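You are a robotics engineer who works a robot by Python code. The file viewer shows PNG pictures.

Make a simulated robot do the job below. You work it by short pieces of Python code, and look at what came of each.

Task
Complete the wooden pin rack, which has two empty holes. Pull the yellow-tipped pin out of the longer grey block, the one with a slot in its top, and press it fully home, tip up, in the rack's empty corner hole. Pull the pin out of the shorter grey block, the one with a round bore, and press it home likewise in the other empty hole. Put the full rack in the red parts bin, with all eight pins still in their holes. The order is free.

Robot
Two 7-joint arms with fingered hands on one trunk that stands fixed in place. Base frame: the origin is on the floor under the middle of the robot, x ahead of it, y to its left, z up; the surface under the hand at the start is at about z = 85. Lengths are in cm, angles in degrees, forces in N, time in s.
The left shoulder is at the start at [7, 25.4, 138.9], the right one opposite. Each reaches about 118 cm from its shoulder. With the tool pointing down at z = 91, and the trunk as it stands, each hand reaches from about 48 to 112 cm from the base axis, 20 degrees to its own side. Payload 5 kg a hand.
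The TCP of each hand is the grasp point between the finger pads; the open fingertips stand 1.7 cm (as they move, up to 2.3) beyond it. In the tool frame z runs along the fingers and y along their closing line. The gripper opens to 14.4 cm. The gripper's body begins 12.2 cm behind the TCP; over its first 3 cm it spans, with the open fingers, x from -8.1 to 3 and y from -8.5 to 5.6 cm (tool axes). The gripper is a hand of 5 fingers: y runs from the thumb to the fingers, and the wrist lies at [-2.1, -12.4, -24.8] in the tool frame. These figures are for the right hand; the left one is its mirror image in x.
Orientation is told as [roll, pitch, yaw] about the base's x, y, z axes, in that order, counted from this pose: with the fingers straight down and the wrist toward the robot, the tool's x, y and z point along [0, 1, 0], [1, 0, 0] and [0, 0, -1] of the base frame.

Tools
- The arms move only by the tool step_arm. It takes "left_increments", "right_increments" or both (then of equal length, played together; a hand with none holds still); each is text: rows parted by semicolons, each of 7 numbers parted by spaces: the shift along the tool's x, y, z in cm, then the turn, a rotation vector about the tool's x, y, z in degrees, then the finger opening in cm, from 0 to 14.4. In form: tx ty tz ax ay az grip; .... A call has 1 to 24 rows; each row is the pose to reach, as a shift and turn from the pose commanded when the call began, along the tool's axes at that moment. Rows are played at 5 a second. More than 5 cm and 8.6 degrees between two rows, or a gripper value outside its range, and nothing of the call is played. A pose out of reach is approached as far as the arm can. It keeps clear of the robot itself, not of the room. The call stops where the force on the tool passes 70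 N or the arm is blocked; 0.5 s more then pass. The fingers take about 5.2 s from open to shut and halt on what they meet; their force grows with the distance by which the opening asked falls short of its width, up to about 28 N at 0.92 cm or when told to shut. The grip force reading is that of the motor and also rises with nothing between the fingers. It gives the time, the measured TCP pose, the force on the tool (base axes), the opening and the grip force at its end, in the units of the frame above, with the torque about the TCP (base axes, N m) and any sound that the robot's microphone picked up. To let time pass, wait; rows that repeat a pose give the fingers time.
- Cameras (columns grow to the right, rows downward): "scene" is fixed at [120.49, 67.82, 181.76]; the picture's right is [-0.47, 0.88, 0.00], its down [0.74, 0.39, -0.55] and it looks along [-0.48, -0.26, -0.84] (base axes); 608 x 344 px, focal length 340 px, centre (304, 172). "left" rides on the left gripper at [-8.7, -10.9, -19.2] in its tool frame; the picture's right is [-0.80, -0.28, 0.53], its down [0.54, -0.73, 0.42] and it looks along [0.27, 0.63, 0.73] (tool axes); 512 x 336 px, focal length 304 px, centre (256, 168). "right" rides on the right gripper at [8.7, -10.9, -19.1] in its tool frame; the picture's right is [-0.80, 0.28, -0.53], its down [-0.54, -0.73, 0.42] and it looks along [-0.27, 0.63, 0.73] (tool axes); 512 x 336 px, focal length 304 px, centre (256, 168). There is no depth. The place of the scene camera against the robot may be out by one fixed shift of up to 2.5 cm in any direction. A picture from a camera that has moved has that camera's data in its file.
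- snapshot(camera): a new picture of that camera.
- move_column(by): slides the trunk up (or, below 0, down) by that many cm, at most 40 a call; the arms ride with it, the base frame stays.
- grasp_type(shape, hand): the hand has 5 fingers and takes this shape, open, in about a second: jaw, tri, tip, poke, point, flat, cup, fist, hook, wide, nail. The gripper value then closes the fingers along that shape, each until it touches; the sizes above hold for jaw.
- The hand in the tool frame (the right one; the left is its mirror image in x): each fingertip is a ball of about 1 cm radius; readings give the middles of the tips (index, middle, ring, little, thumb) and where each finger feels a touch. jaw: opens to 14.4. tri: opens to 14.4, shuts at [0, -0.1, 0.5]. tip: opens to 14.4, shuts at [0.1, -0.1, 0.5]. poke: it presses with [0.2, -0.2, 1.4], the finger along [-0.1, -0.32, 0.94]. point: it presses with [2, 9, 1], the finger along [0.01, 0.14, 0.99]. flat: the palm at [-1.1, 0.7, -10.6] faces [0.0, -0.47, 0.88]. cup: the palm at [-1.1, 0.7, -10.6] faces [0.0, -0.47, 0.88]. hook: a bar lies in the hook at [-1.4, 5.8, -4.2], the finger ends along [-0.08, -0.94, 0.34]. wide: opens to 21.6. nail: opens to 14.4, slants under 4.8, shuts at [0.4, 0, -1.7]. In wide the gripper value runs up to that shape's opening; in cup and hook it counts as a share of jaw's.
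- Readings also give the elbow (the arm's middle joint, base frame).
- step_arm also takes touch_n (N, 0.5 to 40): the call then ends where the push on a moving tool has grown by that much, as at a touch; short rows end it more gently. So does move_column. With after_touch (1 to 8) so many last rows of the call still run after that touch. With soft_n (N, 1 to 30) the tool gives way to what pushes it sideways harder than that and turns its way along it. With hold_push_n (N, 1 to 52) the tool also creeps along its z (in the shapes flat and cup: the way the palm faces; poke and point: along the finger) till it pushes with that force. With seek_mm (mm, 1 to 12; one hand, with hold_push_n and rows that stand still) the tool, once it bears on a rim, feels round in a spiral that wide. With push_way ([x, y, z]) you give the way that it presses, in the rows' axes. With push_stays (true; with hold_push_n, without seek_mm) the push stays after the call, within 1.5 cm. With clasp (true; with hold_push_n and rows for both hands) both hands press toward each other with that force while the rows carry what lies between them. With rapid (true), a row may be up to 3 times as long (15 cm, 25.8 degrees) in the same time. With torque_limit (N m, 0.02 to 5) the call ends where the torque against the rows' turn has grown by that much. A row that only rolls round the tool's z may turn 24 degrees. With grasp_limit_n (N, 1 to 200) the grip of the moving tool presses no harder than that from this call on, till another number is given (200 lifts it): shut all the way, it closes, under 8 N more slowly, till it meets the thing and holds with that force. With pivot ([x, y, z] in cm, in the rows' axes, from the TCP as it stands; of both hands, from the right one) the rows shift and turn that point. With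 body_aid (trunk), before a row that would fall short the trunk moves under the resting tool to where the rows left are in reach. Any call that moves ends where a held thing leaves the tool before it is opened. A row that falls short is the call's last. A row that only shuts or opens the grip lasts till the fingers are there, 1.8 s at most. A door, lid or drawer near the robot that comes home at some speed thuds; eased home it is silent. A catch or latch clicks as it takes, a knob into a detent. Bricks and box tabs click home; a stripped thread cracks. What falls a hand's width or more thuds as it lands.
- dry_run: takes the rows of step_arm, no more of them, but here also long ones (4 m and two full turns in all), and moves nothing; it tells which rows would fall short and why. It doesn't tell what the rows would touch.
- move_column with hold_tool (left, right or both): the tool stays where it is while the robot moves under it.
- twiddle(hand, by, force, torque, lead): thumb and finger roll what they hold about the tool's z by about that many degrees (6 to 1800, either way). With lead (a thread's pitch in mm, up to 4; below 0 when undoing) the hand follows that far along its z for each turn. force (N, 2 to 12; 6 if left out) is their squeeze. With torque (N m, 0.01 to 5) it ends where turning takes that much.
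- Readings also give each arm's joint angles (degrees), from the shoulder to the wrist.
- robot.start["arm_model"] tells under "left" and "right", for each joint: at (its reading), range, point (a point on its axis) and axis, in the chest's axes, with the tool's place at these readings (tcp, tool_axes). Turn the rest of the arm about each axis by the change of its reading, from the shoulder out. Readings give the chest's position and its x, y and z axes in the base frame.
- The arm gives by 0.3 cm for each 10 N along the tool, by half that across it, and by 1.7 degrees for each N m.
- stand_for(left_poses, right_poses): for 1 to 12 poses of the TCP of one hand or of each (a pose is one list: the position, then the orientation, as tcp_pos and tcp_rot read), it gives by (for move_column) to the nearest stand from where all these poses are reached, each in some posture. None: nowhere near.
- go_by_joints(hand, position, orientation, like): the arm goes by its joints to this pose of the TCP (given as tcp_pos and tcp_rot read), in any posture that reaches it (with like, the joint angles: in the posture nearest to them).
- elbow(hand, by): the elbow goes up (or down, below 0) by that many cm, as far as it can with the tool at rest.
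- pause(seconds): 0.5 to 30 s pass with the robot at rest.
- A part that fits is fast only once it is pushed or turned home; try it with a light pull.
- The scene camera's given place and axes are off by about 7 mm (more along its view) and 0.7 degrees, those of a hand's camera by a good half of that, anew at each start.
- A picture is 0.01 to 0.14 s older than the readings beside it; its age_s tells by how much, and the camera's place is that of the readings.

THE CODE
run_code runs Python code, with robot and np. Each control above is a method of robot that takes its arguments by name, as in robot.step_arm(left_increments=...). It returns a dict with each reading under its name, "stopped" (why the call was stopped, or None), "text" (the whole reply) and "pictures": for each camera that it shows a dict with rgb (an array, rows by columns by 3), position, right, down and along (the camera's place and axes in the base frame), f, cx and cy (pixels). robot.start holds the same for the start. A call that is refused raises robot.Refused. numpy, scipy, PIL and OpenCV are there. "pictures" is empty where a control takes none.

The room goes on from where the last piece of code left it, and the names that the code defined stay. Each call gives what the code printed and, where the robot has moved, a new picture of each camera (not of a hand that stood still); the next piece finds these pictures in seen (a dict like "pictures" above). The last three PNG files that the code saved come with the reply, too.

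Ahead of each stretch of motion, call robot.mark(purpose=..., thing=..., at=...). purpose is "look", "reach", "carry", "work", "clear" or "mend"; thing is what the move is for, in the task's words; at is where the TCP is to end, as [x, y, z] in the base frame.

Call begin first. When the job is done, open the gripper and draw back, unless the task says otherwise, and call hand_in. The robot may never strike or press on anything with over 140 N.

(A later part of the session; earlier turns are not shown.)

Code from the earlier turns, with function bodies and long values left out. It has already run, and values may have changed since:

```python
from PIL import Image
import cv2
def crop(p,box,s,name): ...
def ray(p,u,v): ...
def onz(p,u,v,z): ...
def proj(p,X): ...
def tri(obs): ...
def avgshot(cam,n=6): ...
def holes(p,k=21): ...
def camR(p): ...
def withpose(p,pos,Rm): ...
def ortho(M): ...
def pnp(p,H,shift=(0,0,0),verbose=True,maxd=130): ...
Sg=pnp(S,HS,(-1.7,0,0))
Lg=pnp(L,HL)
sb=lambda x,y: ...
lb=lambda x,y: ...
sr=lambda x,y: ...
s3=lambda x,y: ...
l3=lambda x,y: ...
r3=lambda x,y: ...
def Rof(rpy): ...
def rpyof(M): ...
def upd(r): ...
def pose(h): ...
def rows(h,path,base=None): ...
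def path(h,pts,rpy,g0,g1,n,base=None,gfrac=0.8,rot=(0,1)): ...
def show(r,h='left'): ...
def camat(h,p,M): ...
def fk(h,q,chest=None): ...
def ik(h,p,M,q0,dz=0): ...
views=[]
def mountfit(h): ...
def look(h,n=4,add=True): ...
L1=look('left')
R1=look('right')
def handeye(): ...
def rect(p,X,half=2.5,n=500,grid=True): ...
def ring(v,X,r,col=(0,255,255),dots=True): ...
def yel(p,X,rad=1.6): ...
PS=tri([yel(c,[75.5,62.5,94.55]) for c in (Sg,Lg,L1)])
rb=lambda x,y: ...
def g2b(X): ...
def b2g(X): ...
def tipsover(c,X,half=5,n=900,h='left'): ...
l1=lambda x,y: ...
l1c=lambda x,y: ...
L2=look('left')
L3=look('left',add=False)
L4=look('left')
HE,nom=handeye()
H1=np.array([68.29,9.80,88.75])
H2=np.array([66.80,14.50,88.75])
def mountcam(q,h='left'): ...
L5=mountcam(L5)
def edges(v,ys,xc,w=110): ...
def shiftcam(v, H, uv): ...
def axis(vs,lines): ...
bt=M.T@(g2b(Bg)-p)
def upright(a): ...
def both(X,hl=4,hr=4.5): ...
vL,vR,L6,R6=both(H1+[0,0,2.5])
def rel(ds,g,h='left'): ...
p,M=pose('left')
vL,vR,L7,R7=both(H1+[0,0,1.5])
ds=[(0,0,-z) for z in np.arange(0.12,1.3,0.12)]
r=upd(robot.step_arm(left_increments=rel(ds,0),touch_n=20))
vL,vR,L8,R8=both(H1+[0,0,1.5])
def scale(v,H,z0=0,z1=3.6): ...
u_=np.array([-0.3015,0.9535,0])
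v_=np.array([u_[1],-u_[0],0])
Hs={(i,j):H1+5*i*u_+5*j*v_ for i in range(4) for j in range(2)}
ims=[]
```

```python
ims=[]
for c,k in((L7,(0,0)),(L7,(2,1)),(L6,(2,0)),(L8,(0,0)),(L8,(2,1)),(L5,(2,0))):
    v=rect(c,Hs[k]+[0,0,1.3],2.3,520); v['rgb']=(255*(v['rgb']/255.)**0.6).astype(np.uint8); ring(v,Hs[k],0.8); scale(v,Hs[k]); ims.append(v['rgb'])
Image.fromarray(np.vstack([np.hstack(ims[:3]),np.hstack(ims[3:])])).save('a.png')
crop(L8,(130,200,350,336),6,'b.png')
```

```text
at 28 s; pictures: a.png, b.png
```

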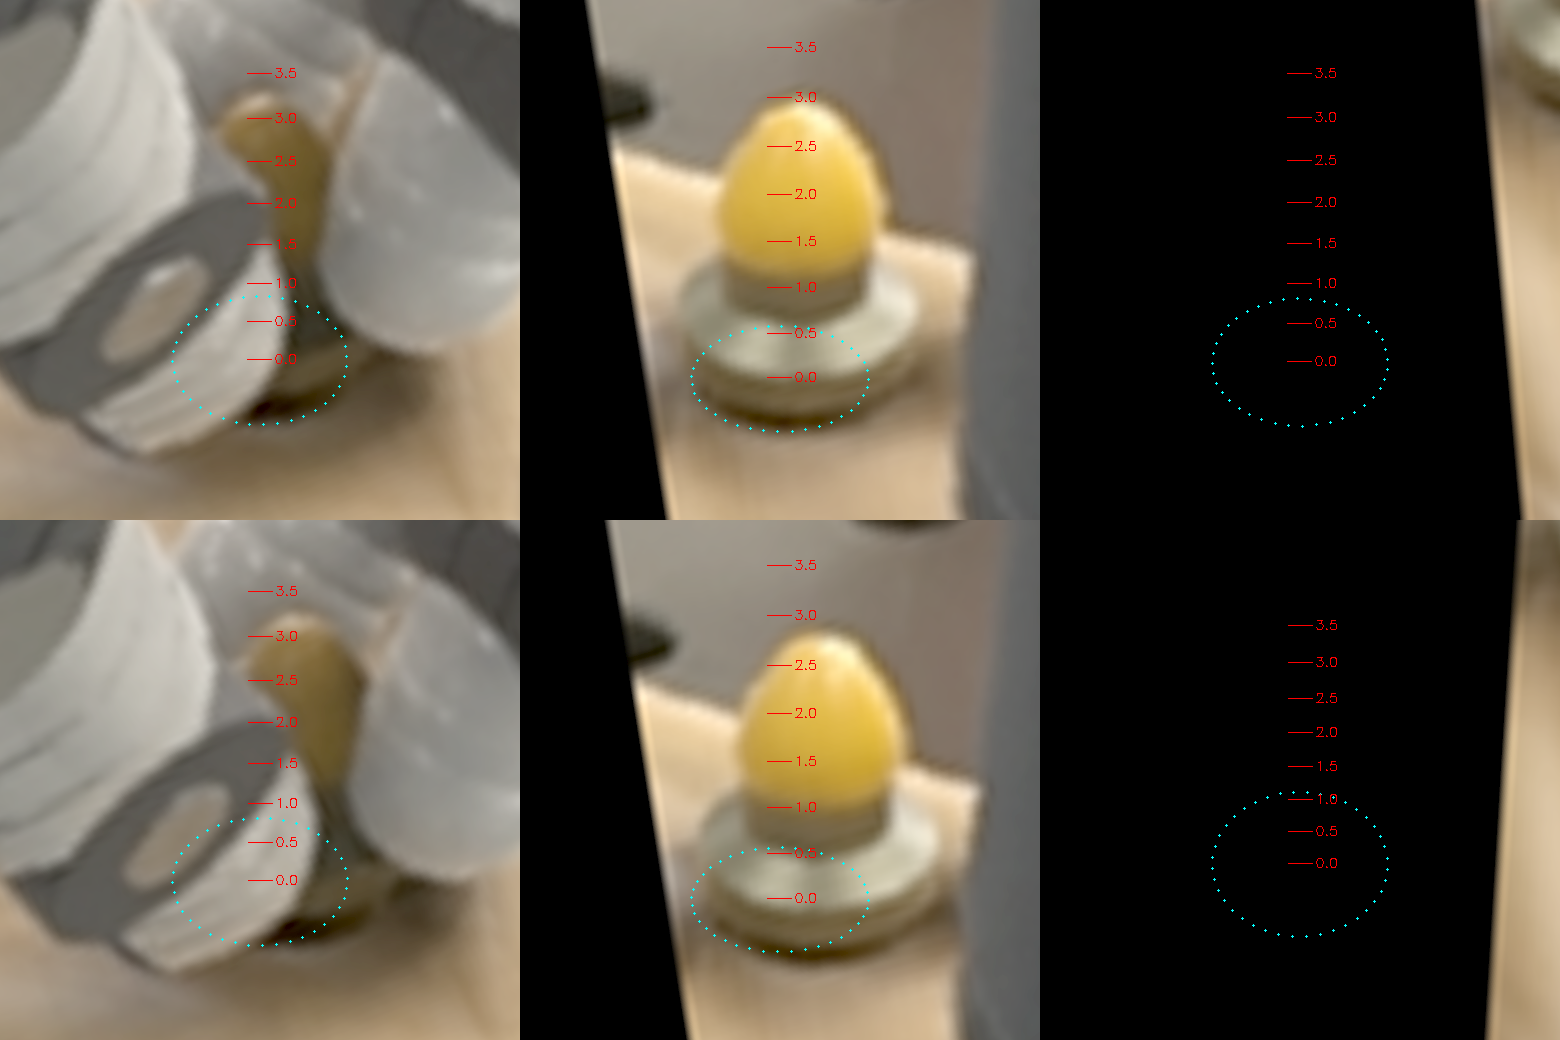

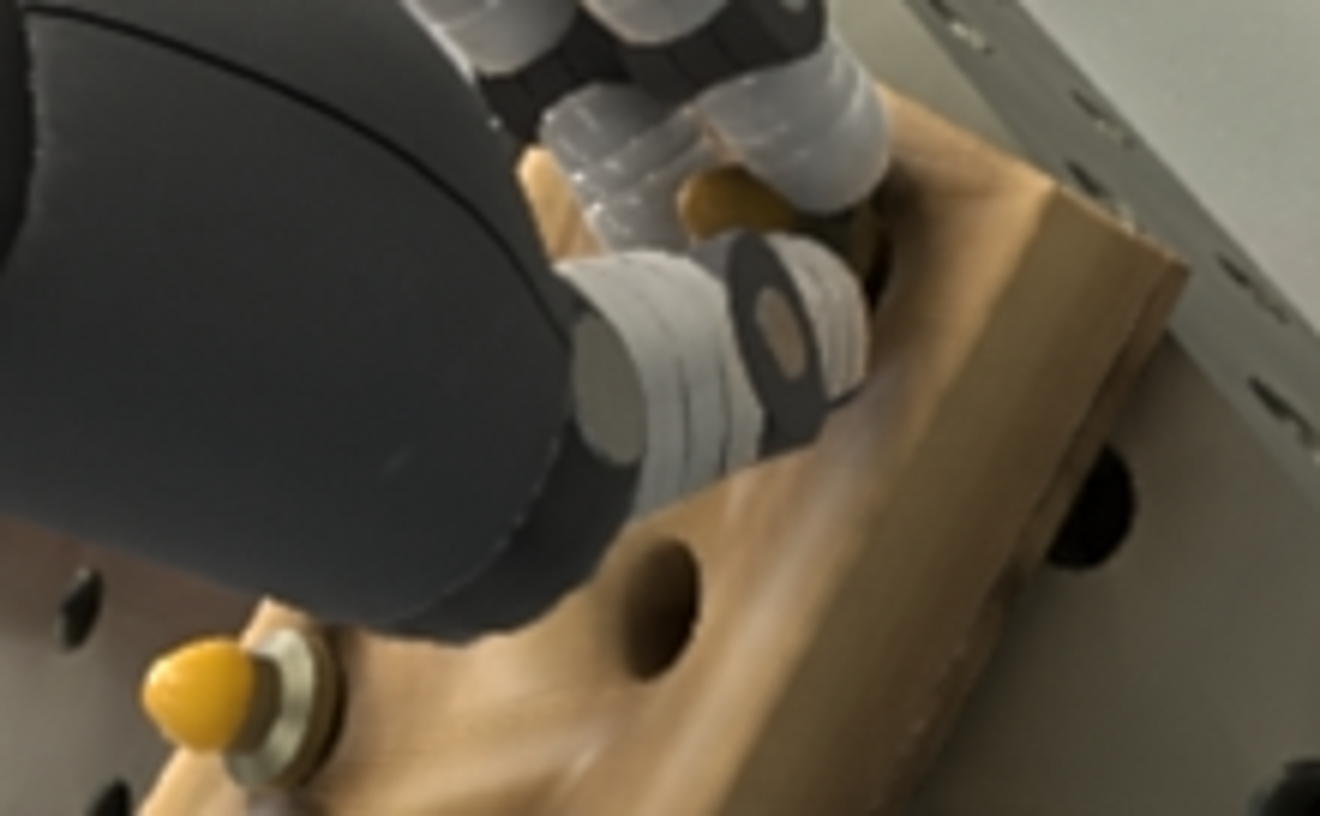

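```python
p,M=pose('left')
robot.mark(purpose='work',thing='light pull on the pin in the corner hole',at=list(p+[0,0,0.5]))
ds=[(0,0,z) for z in (0.1,0.2,0.3,0.4,0.5,0.5,0.5,0.5)]
r=upd(robot.step_arm(left_increments=rel(ds,0),touch_n=6)); show(r)
vL,vR,L9,R9=both(H1+[0,0,1.5]); Image.fromarray(vL['rgb']).save('a.png'); Image.fromarray(vR['rgb']).save('b.png')
```

```text
t 29.9 stopped: None
  left_tcp_pos [67.75, 9.93, 91.09]
  left_tcp_rot [6.3, -7.9, -15.3]
  left_wrist_force [-0.5, 0.2, -0.2]
  left_mean force [-0.06, -0.13, -0.8]
  left_ft_torque [0.0, 0.0, -0.02]
  left_gripper_width 0.21
  left_gripper_force 17.8
  left_shape tri
  left_fingertips [[-1.31, 0.8, 0.62], [1.2, 1.21, 0.64], [3.63, -0.61, -9.26], [5.36, -0.85, -10.03], [0.07, -1.28, 0.35]]
  left_touch [[-0.7, 0.55, 0.59], [0.52, 0.83, 1.21], None, None, [0.0, -0.68, 0.67]]
  left_joint angles [22.7, 28.2, -42.6, 118.0, 7.5, -78.3, 33.7]
  left_elbow [25.63, 45.39, 100.48]
  left joints allow a turn about the tool's z of [230.0, -80.0]
at 30 s; pictures: scene, left, a.png, b.png
```

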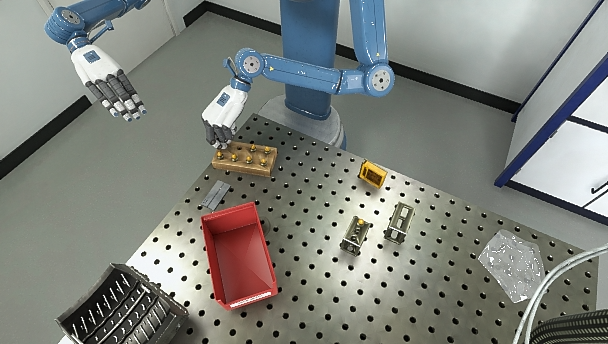

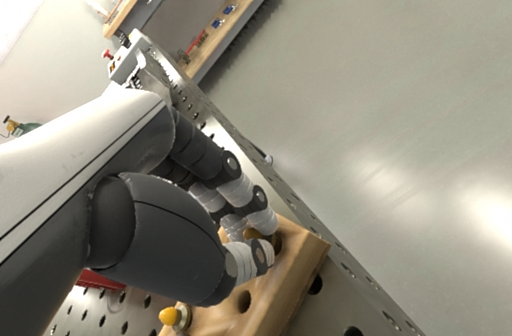

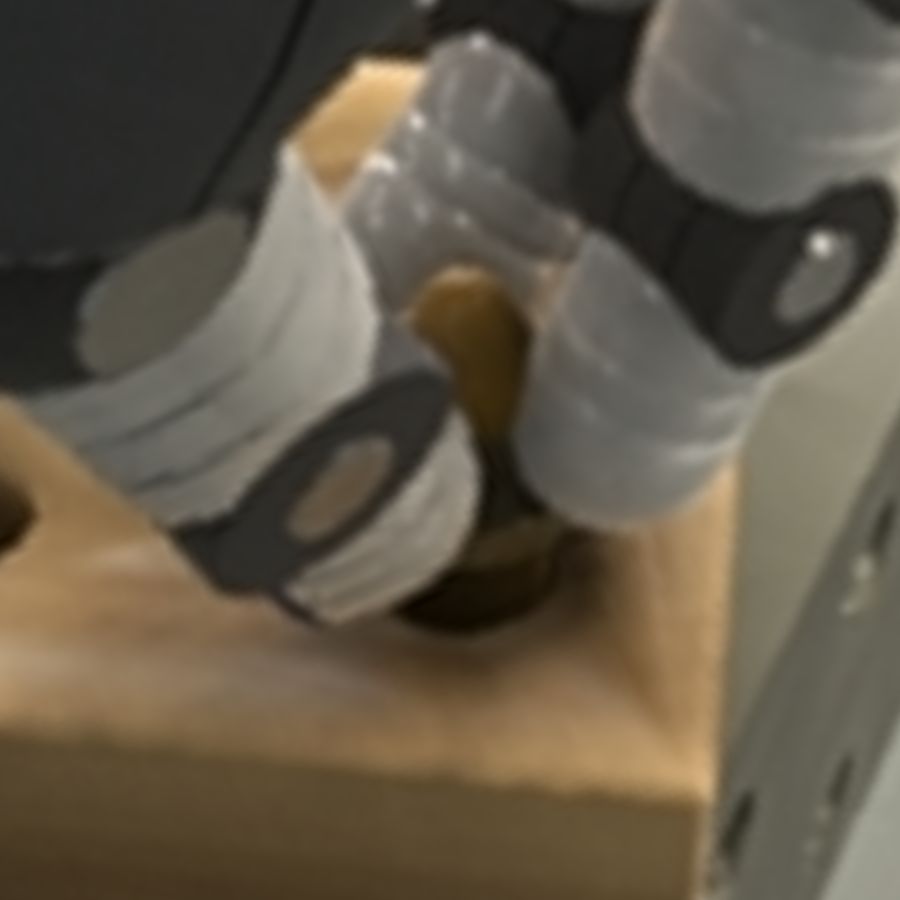

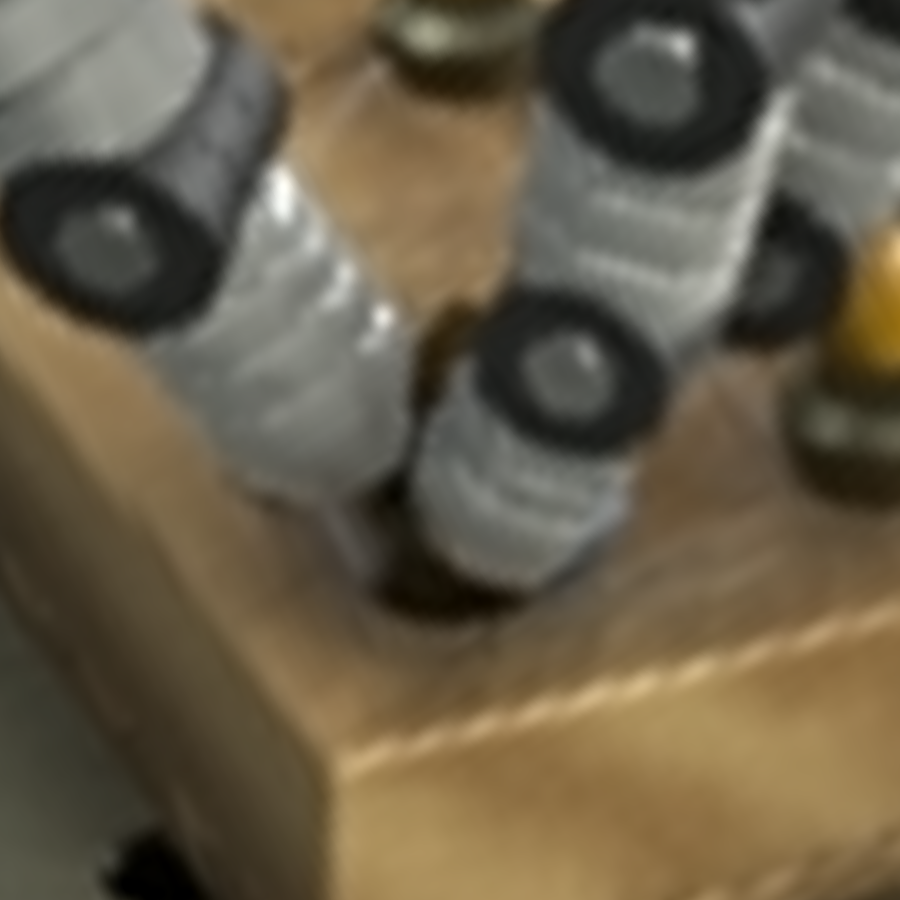

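```python
p,M=pose('left')
robot.mark(purpose='work',thing='press the pin home in the empty corner hole',at=list(p+[0,0,-0.7]))
ds=[(-0.05,0,-z) for z in (0.2,0.4)+(0.45,)*8]
r=upd(robot.step_arm(left_increments=rel(ds,0),hold_push_n=32,push_way=list(M.T@[0,0,-1.]),grasp_limit_n=24)); print(r['text'])
vL,vR,L10,R10=both(H1+[0,0,1.5]); Image.fromarray(vL['rgb']).save('a.png'); Image.fromarray(vR['rgb']).save('b.png')
```

```text
time_s: 32.1
left_tcp_pos: [67.76, 9.72, 90.57]
left_tcp_rot: [6.4, -8.7, -15.4]
left_wrist_force: [-6.5, 1.4, 30.0]
left_mean force: [-5.78, 2.06, 30.97]
left_ft_torque: [0.09, -0.02, 0.01]
left_gripper_width: 0.21
left_gripper_force: 23.7
left_shape: tri
left_fingertips: [[-1.35, 0.76, 0.55], [1.33, 0.96, 0.57], [3.63, -0.61, -9.26], [5.36, -0.85, -10.03], [0.0, -1.15, 0.29]]
left_touch: [[-0.93, 0.47, 0.8], [0.74, 0.59, 1.35], -, -, [-0.04, -0.56, 0.7]]
left_joint angles: [22.1, 28.1, -42.6, 117.4, 6.6, -76.7, 33.8]
left_elbow: [25.12, 45.27, 100.77]
right_tcp_pos: [75.75, -18.13, 102.1]
right_tcp_rot: [-0.3, -20.0, 72.1]
right_wrist_force: [-0.2, -0.2, 0.1]
right_mean force: [-0.12, 0.0, -0.02]
right_ft_torque: [0.01, -0.02, 0.02]
right_gripper_width: 14.41
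right_gripper_force: 0.1
right_shape: jaw
right_fingertips: [[0.87, 8.13, 0.49], [-1.59, 8.19, 0.6], [-3.98, 8.24, -0.02], [-6.05, 8.02, -2.68], [0.01, -8.27, 0.32]]
right_joint angles: [36.3, 37.6, -27.9, 91.9, 90.2, -68.4, -49.2]
right_elbow: [32.1, -52.27, 110.4]
left joints allow a turn about the tool's z of: [230.0, -90.0]
trunk travel left (down, up): [-48.7, 45.3]
chest position: [0.38, -0.09, 138.84]
chest axes: [[1.0, 0.0, -0.0022], [0.0, 1.0, 0.0008], [0.0022, -0.0008, 1.0]]
at 32 s; pictures: scene, left, a.png, b.png
```

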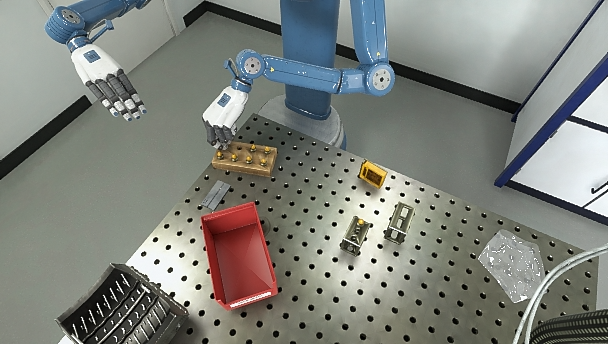

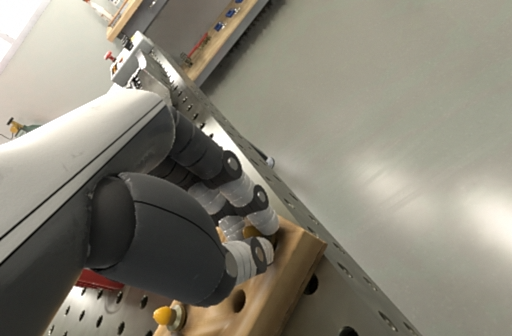

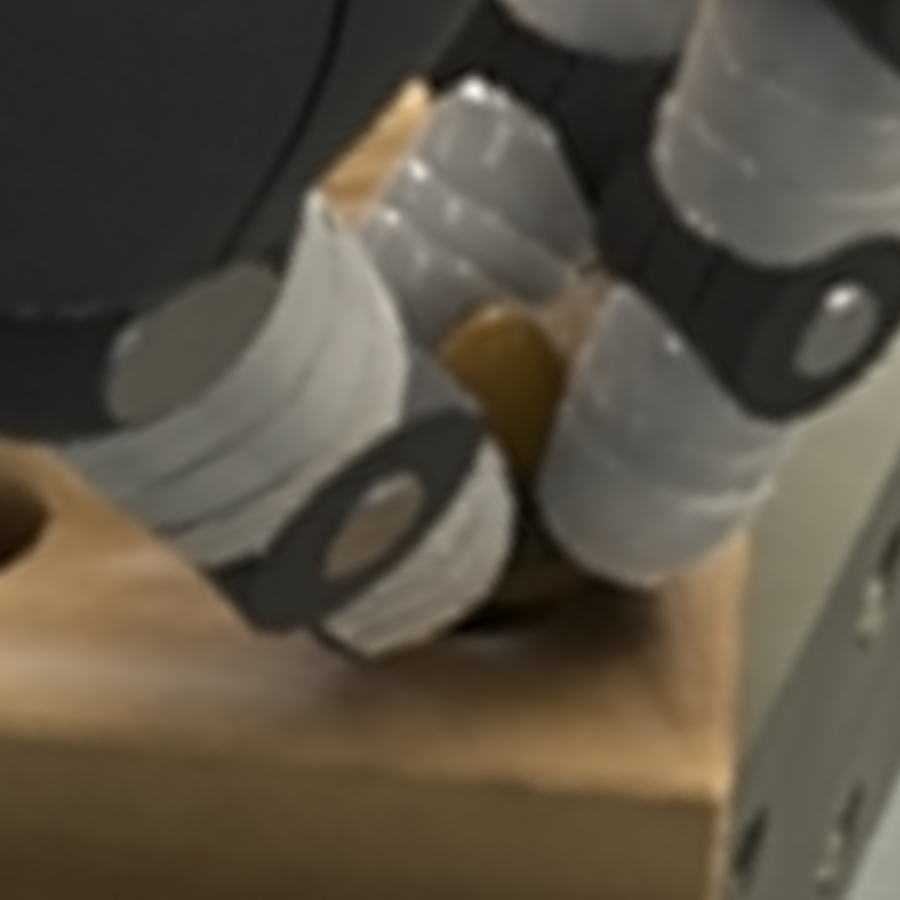

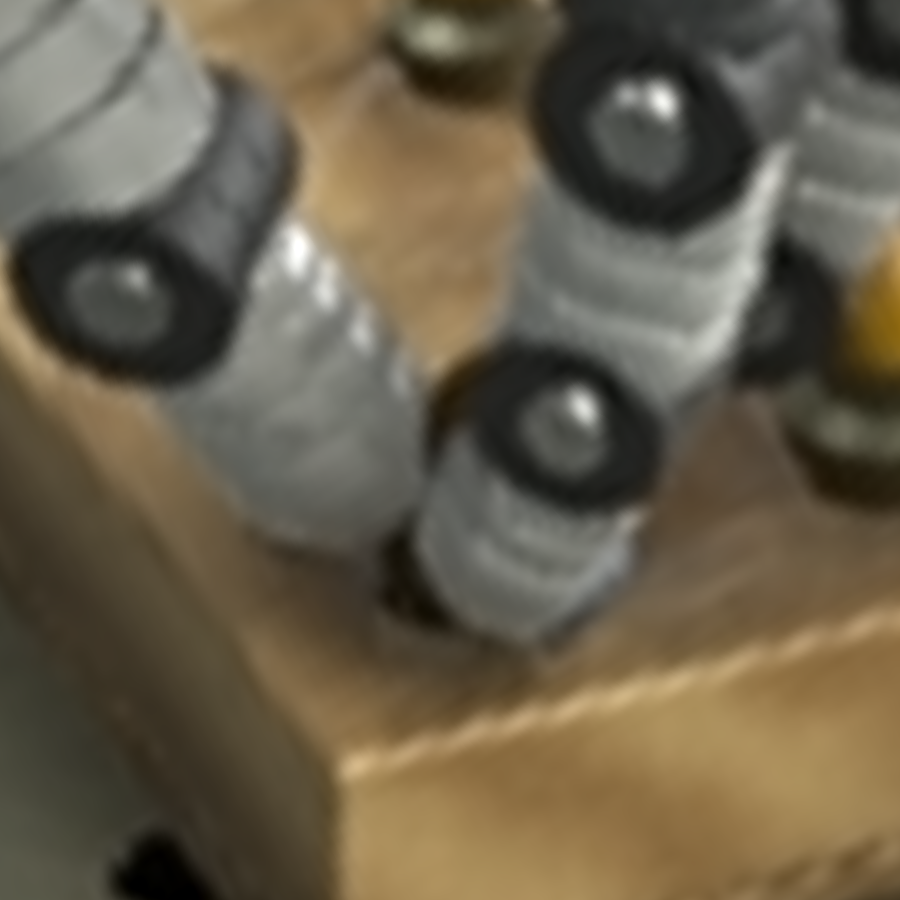

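```python
p,M=pose('left')
robot.mark(purpose='clear',thing='pin in the corner hole',at=list(p+[0,0.5,6]))
ds=[(0,0,0.1),(0,0,0.25),(0,0,0.4),(0,0,0.7),(0,0,1.5),(0,0,3),(0,0.2,4.8),(0,0.5,6)]
r=upd(robot.step_arm(left_increments='0 0 0 0 0 0 2.2; '+rel(ds[2:],2.8))); show(r)
vL,vR,L11,R11=both(H1+[0,0,1.5],7,8); Image.fromarray(vL['rgb']).save('a.png'); Image.fromarray(vR['rgb']).save('b.png')
ims=[]
for c,k in((L11,(0,0)),(L11,(0,1)),(L11,(2,1)),(R11,(0,0)),(R11,(0,1)),(R11,(1,1))):
    v=rect(c,Hs[k]+[0,0,1.3],2.3,520); v['rgb']=(255*(v['rgb']/255.)**0.7).astype(np.uint8); ring(v,Hs[k],0.8); scale(v,Hs[k]); ims.append(v['rgb'])
Image.fromarray(np.vstack([np.hstack(ims[:3]),np.hstack(ims[3:])])).save('c.png')
```

```text
t 36.1 stopped: None
  left_tcp_pos [67.72, 10.35, 94.91]
  left_tcp_rot [6.0, -8.3, -15.4]
  left_wrist_force [-1.2, -0.4, 0.1]
  left_ft_torque [0.04, 0.02, 0.0]
  left_gripper_width 2.75
  left_gripper_force 0.1
  left_shape tri
  left_fingertips [[-1.31, 2.4, 0.63], [1.14, 2.41, 0.51], [3.64, -1.03, -7.82], [5.22, -1.25, -8.8], [0.03, -2.54, 0.48]]
  left_joint angles [24.3, 28.3, -40.5, 121.0, 10.1, -82.2, 32.5]
  left_elbow [26.86, 45.49, 101.54]
  left joints allow a turn about the tool's z of [230.0, -80.0]
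at 36 s; pictures: scene, left, a.png, b.png, c.png
```

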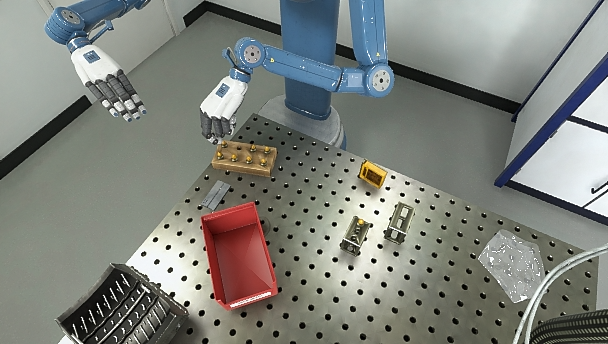

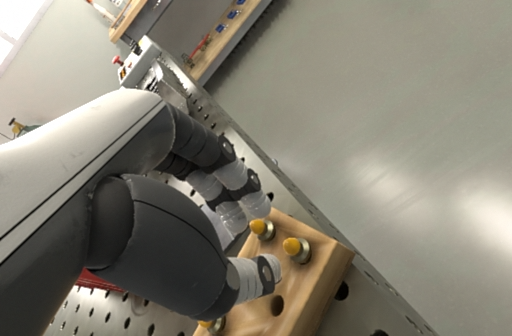

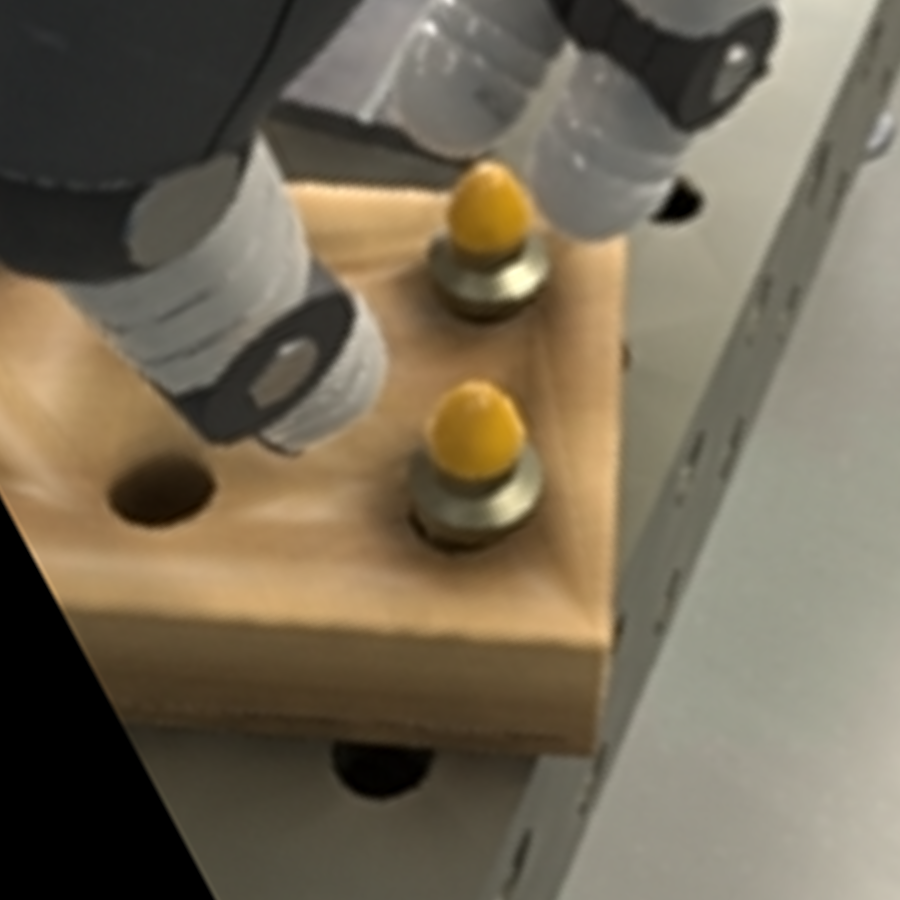

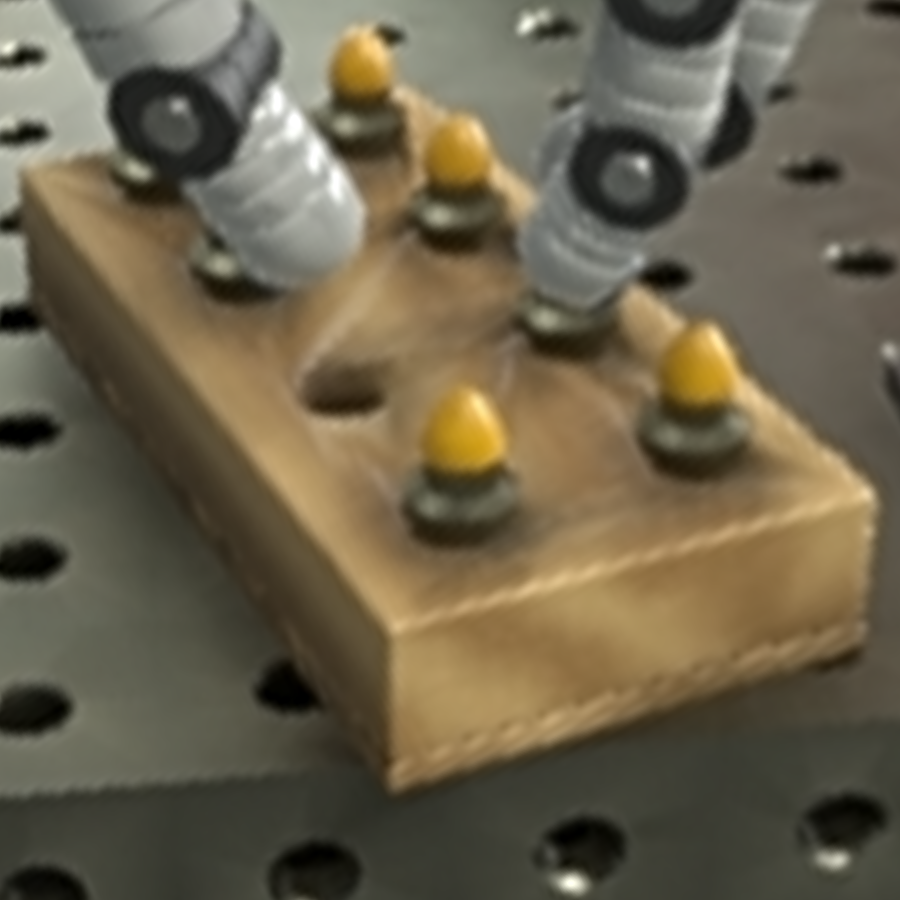

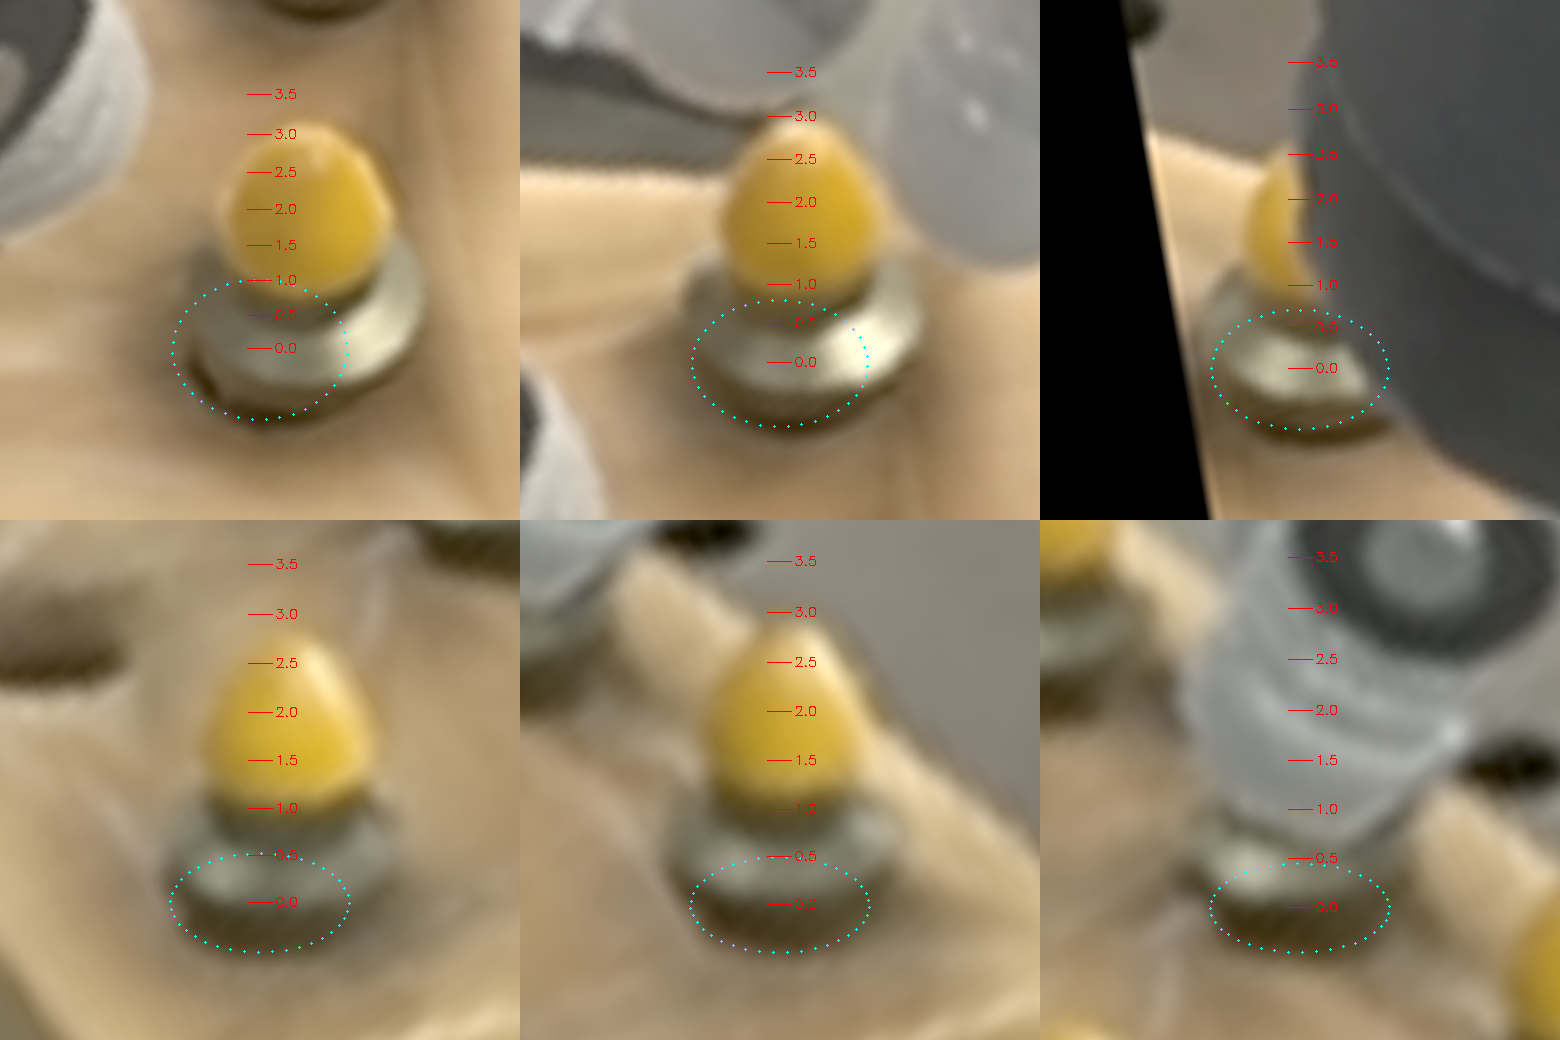

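```python
pinS=g2b(PS[0]); Mb=Rof([0,-6,10]); off=np.array([-0.05,0.05,0.55]); tg=pinS-Mb@off; print(pinS,tg)
robot.mark(purpose='reach',thing='pin in the shorter grey block',at=[tg[0],tg[1],94.8])
p,M=pose('left')
lp=path('left',[p+[0,3,9],(tg[0],tg[1]-6,105),(tg[0],tg[1],102),(tg[0],tg[1],98.3)],[0,-6,10],2.8,2.8,20)
r=upd(robot.step_arm(left_increments=rows('left',lp))); show(r)
views.append(views[-1]); views.pop()
L12=look('left'); HE2,_=handeye()
print(tri([yel(c,[75.5,62.5,94.55]) for c in (Sg,Lg,L1,L2,L4)]))
v=tipsover(L12,PS[0]+[0,0,1]); ring(v,[PS[0][0],PS[0][1],93.45],1.07); Image.fromarray(v['rgb']).save('a.png')
def truetcp(c,h='left'):
    k=4 if h=='left' else 10
    return g2b(c['position'])-c['M']@(nom[h][0]+HE[k:k+3])
print(truetcp(L12),truetcp(L2),truetcp(L3))
```

```text
[75.15 62.45 94.55] [75.04 62.49 95.1 ]
t 41.3 stopped: None
  left_tcp_pos [74.95, 62.56, 98.47]
  left_tcp_rot [0.3, -6.1, 9.9]
  left_wrist_force [0.0, 0.2, -0.2]
  left_ft_torque [0.04, -0.01, 0.01]
  left_gripper_width 2.75
  left_gripper_force 0.1
  left_shape tri
  left_fingertips [[-1.31, 2.4, 0.63], [1.14, 2.41, 0.51], [3.64, -1.03, -7.82], [5.22, -1.25, -8.8], [0.03, -2.54, 0.48]]
  left_joint angles [13.9, 56.1, -4.3, 95.5, 44.3, -62.0, 18.8]
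  left_elbow [16.98, 64.15, 114.23]
  left joints allow a turn about the tool's z of [170.0, -90.0]
n 49 rms 0.225 med 0.126 dpos [ 0.01 -0.02  0.19] drot [-0.11  0.04 -0.02]
grid->base [-0.43 -0.04  0.06 -0.15] L [-0.43  0.12 -0.34  0.35 -0.07  1.17] R [ 0.18 -0.16  0.17  0.56  0.04 -0.24]
sd [0.09 0.08 0.19 0.08 0.09 0.12 0.19 0.04 0.04 0.09 0.09 0.08 0.19 0.06 0.06 0.1 ]
[[-0.04 -0.01  0.1   0.07 -0.1   0.  ]
 [-0.01  0.04 -0.08 -0.03 -0.11 -0.05]
 [ 0.   -0.   -0.16  0.02 -0.06 -0.02]
 [ 0.03 -0.03  0.07 -0.12  0.05  0.07]
 [ 0.05  0.09 -0.05 -0.02 -0.08 -0.06]
 [-0.02 -0.01 -0.05  0.01  0.11  0.02]
 [-0.02 -0.08  0.17 -0.1   0.14  0.01]]
(array([75.57, 62.51, 94.55]), [array([ 0., -0.]), array([ 0.1, -0.1]), array([-0.2, -0.2]), array([0.3, 0.4]), array([-0.2, -0. ])])
[74.92 62.46 98.69] [64.6  72.57 94.81] [64.61 72.58 94.89]
at 41 s; pictures: scene, left, a.png
```

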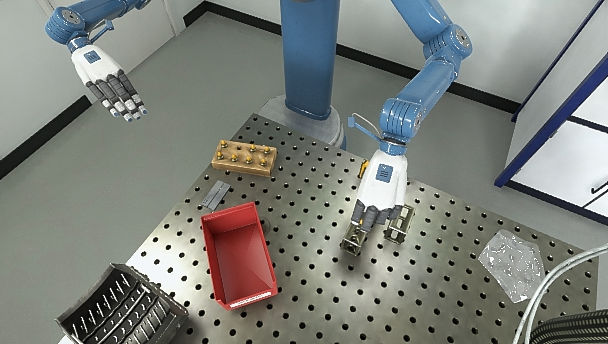

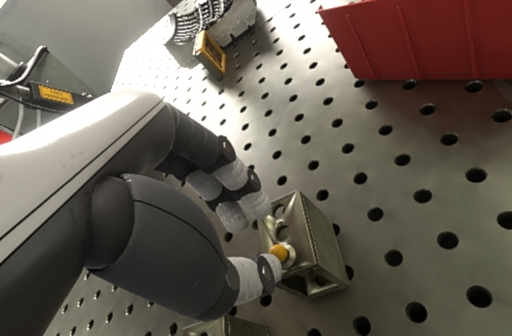

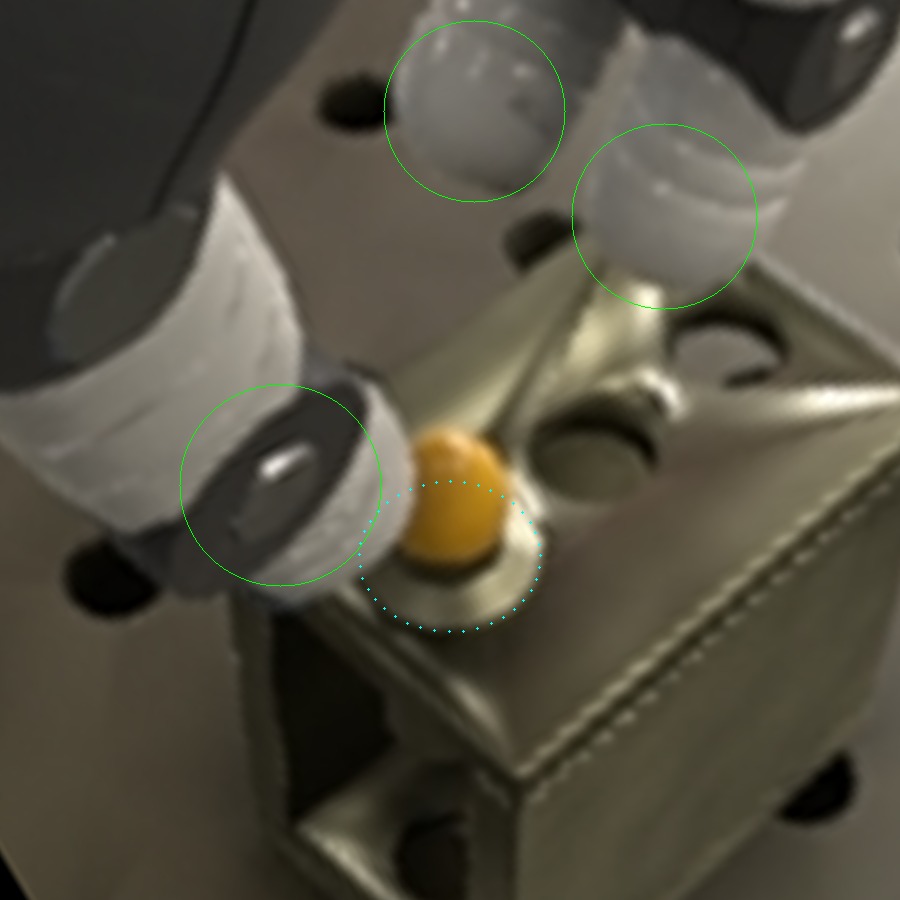

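```python
ds=[(0.11,0,-z) for z in (0.5,1.2,2.0,2.7,3.2,3.5,3.7)]
r=upd(robot.step_arm(left_increments=rel(ds,[2.8,2.8,2.4,2.4,2.4,2.4,2.4]),touch_n=3)); print(r['stopped'],r['left_tcp_pos'])
r=upd(robot.step_arm(left_increments='0 0 0 0 0 0 0; 0 0 0 0 0 0 0',grasp_limit_n=18)); show(r)
L13=look('left',add=False); Image.fromarray(tipsover(L13,PS[0])['rgb']).save('a.png')
```

```text
None [75.13, 62.51, 94.86]
t 45.3 stopped: None
  left_tcp_pos [74.97, 62.47, 94.95]
  left_tcp_rot [0.3, -6.1, 9.9]
  left_wrist_force [-2.5, -0.6, 0.8]
  left_mean force [-1.19, -0.06, 0.54]
  left_ft_torque [0.02, 0.01, 0.02]
  left_gripper_width 0.41
  left_gripper_force 17.6
  left_shape tri
  left_fingertips [[-1.23, 0.74, 0.43], [1.28, 1.14, 0.66], [3.52, -0.88, -8.84], [5.07, -0.98, -9.57], [0.04, -1.5, 0.46]]
  left_touch [[-0.62, 0.43, 0.4], [0.75, 0.75, 1.4], None, None, [0.03, -0.9, 0.56]]
  left_joint angles [12.8, 54.4, -5.2, 93.3, 42.7, -58.9, 18.0]
  left_elbow [16.36, 63.26, 112.62]
  left joints allow a turn about the tool's z of [170.0, -200.0]
n 46 rms 0.242 med 0.139 dpos [ 0.06  0.16 -0.09] drot [-0.1   0.03  0.01]
at 45 s; pictures: scene, left, a.png
```

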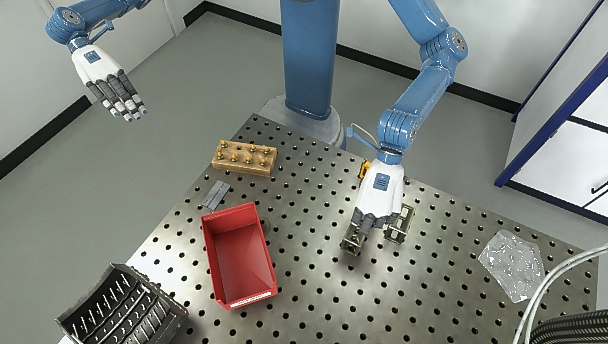

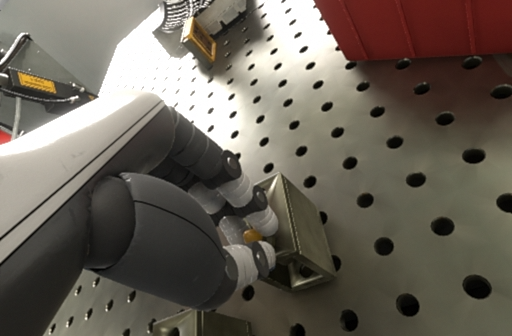

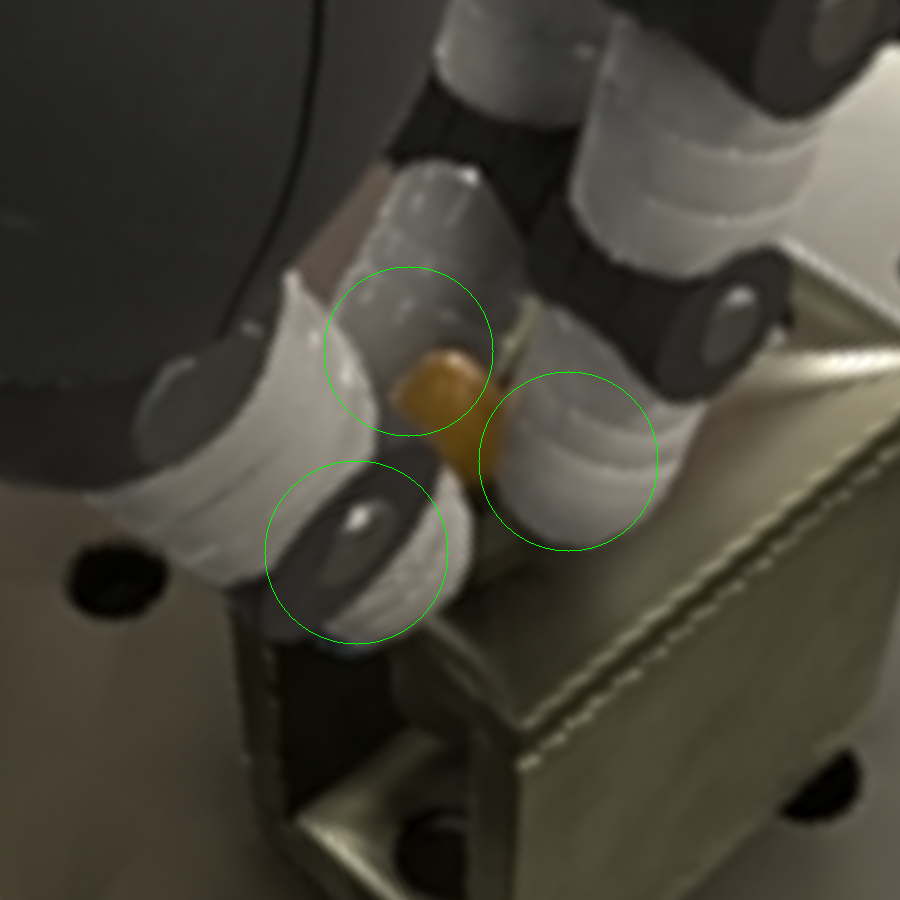

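```python
p,M=pose('left')
robot.mark(purpose='work',thing='pin in the shorter grey block',at=[p[0],p[1],p[2]+5])
r=upd(robot.step_arm(left_increments=rel([(0,0,z) for z in (0.15,0.4,0.7,1.1,1.5,2,2.5,3,3.5,4,4.5,5)],0),touch_n=20)); show(r)
L14=look('left',add=False); Image.fromarray(tipsover(L14,b2g(pose('left')[0])-[0,0,2])['rgb']).save('a.png')
```

```text
t 48.1 stopped: None
  left_tcp_pos [75.19, 62.56, 99.83]
  left_tcp_rot [0.1, -5.8, 9.9]
  left_wrist_force [-0.1, -0.2, -0.2]
  left_ft_torque [-0.01, 0.0, 0.01]
  left_gripper_width 0.29
  left_gripper_force 18.0
  left_shape tri
  left_fingertips [[-1.15, 0.68, 0.62], [1.39, 1.01, 0.63], [3.68, -0.72, -9.3], [5.24, -0.71, -10.02], [0.07, -1.45, 0.27]]
  left_touch [[-0.63, 0.43, 0.54], [0.83, 0.67, 1.3], None, None, [-0.02, -0.69, 0.56]]
  left_joint angles [15.0, 56.6, -4.3, 95.7, 44.9, -63.3, 18.7]
  left_elbow [17.49, 64.51, 114.65]
  left joints allow a turn about the tool's z of [170.0, -90.0]
n 57 rms 0.252 med 0.112 dpos [-0.16  0.05 -0.12] drot [ 0.04 -0.14  0.  ]
at 48 s; pictures: scene, left, a.png
```

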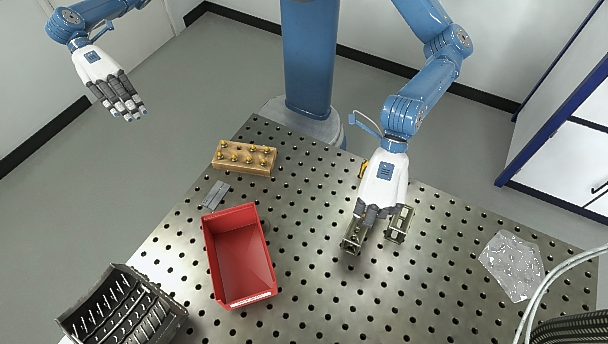

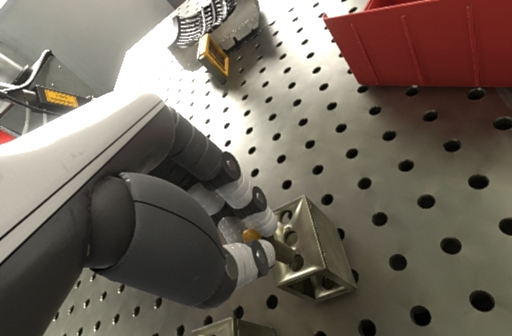

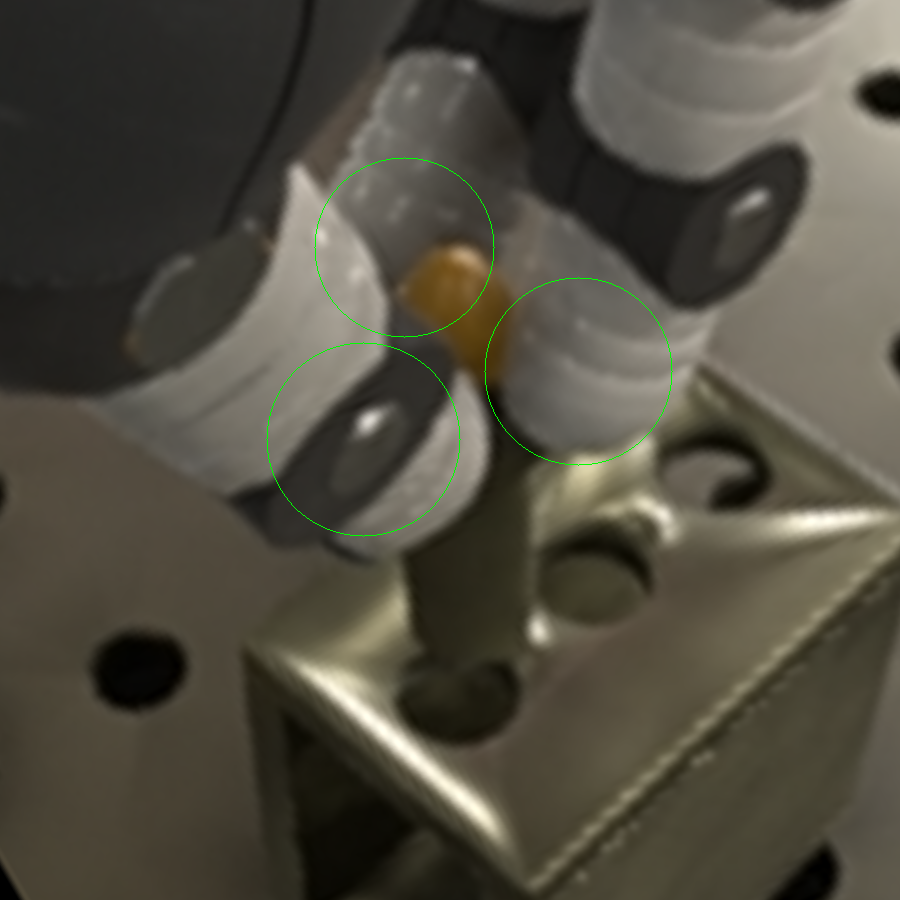

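```python
o2=[6,-7,-13]; M2=Rof(o2); p2=g2b(H2+[0,0,1.6])-M2@bt; print(p2)
robot.mark(purpose='carry',thing='pin from the shorter block to the other empty hole',at=list(p2))
lp=path('left',[(73,55,105),(p2[0],p2[1],107),(p2[0],p2[1],104),p2],o2,0,0,22)
r=upd(robot.step_arm(left_increments=rows('left',lp))); show(r)
vL,vR,L15,R15=both(H2+[0,0,3],4.5,5)
for v in (vL,vR):
    ring(v,H2,0.8)
Image.fromarray(vL['rgb']).save('a.png'); Image.fromarray(vR['rgb']).save('b.png')
```

```text
[66.23 14.58 95.21]
t 53.5 stopped: None
  left_tcp_pos [66.32, 14.44, 95.11]
  left_tcp_rot [6.0, -6.7, -12.7]
  left_wrist_force [-0.5, -0.3, -0.7]
  left_ft_torque [-0.02, 0.06, -0.01]
  left_gripper_width 0.05
  left_gripper_force 17.9
  left_shape tri
  left_fingertips [[-1.35, 0.55, 0.52], [1.06, 1.12, 0.54], [3.68, -0.72, -9.3], [5.24, -0.71, -10.02], [-0.03, -1.36, 0.42]]
  left_touch [[-0.85, 0.4, 0.69], [0.61, 0.6, 1.27], None, None, [-0.04, -0.76, 0.57]]
  left_joint angles [23.5, 33.2, -39.5, 123.7, 12.5, -83.2, 35.5]
  left_elbow [25.38, 49.13, 102.95]
  left joints allow a turn about the tool's z of [240.0, -80.0]
at 54 s; pictures: scene, left, a.png, b.png
```

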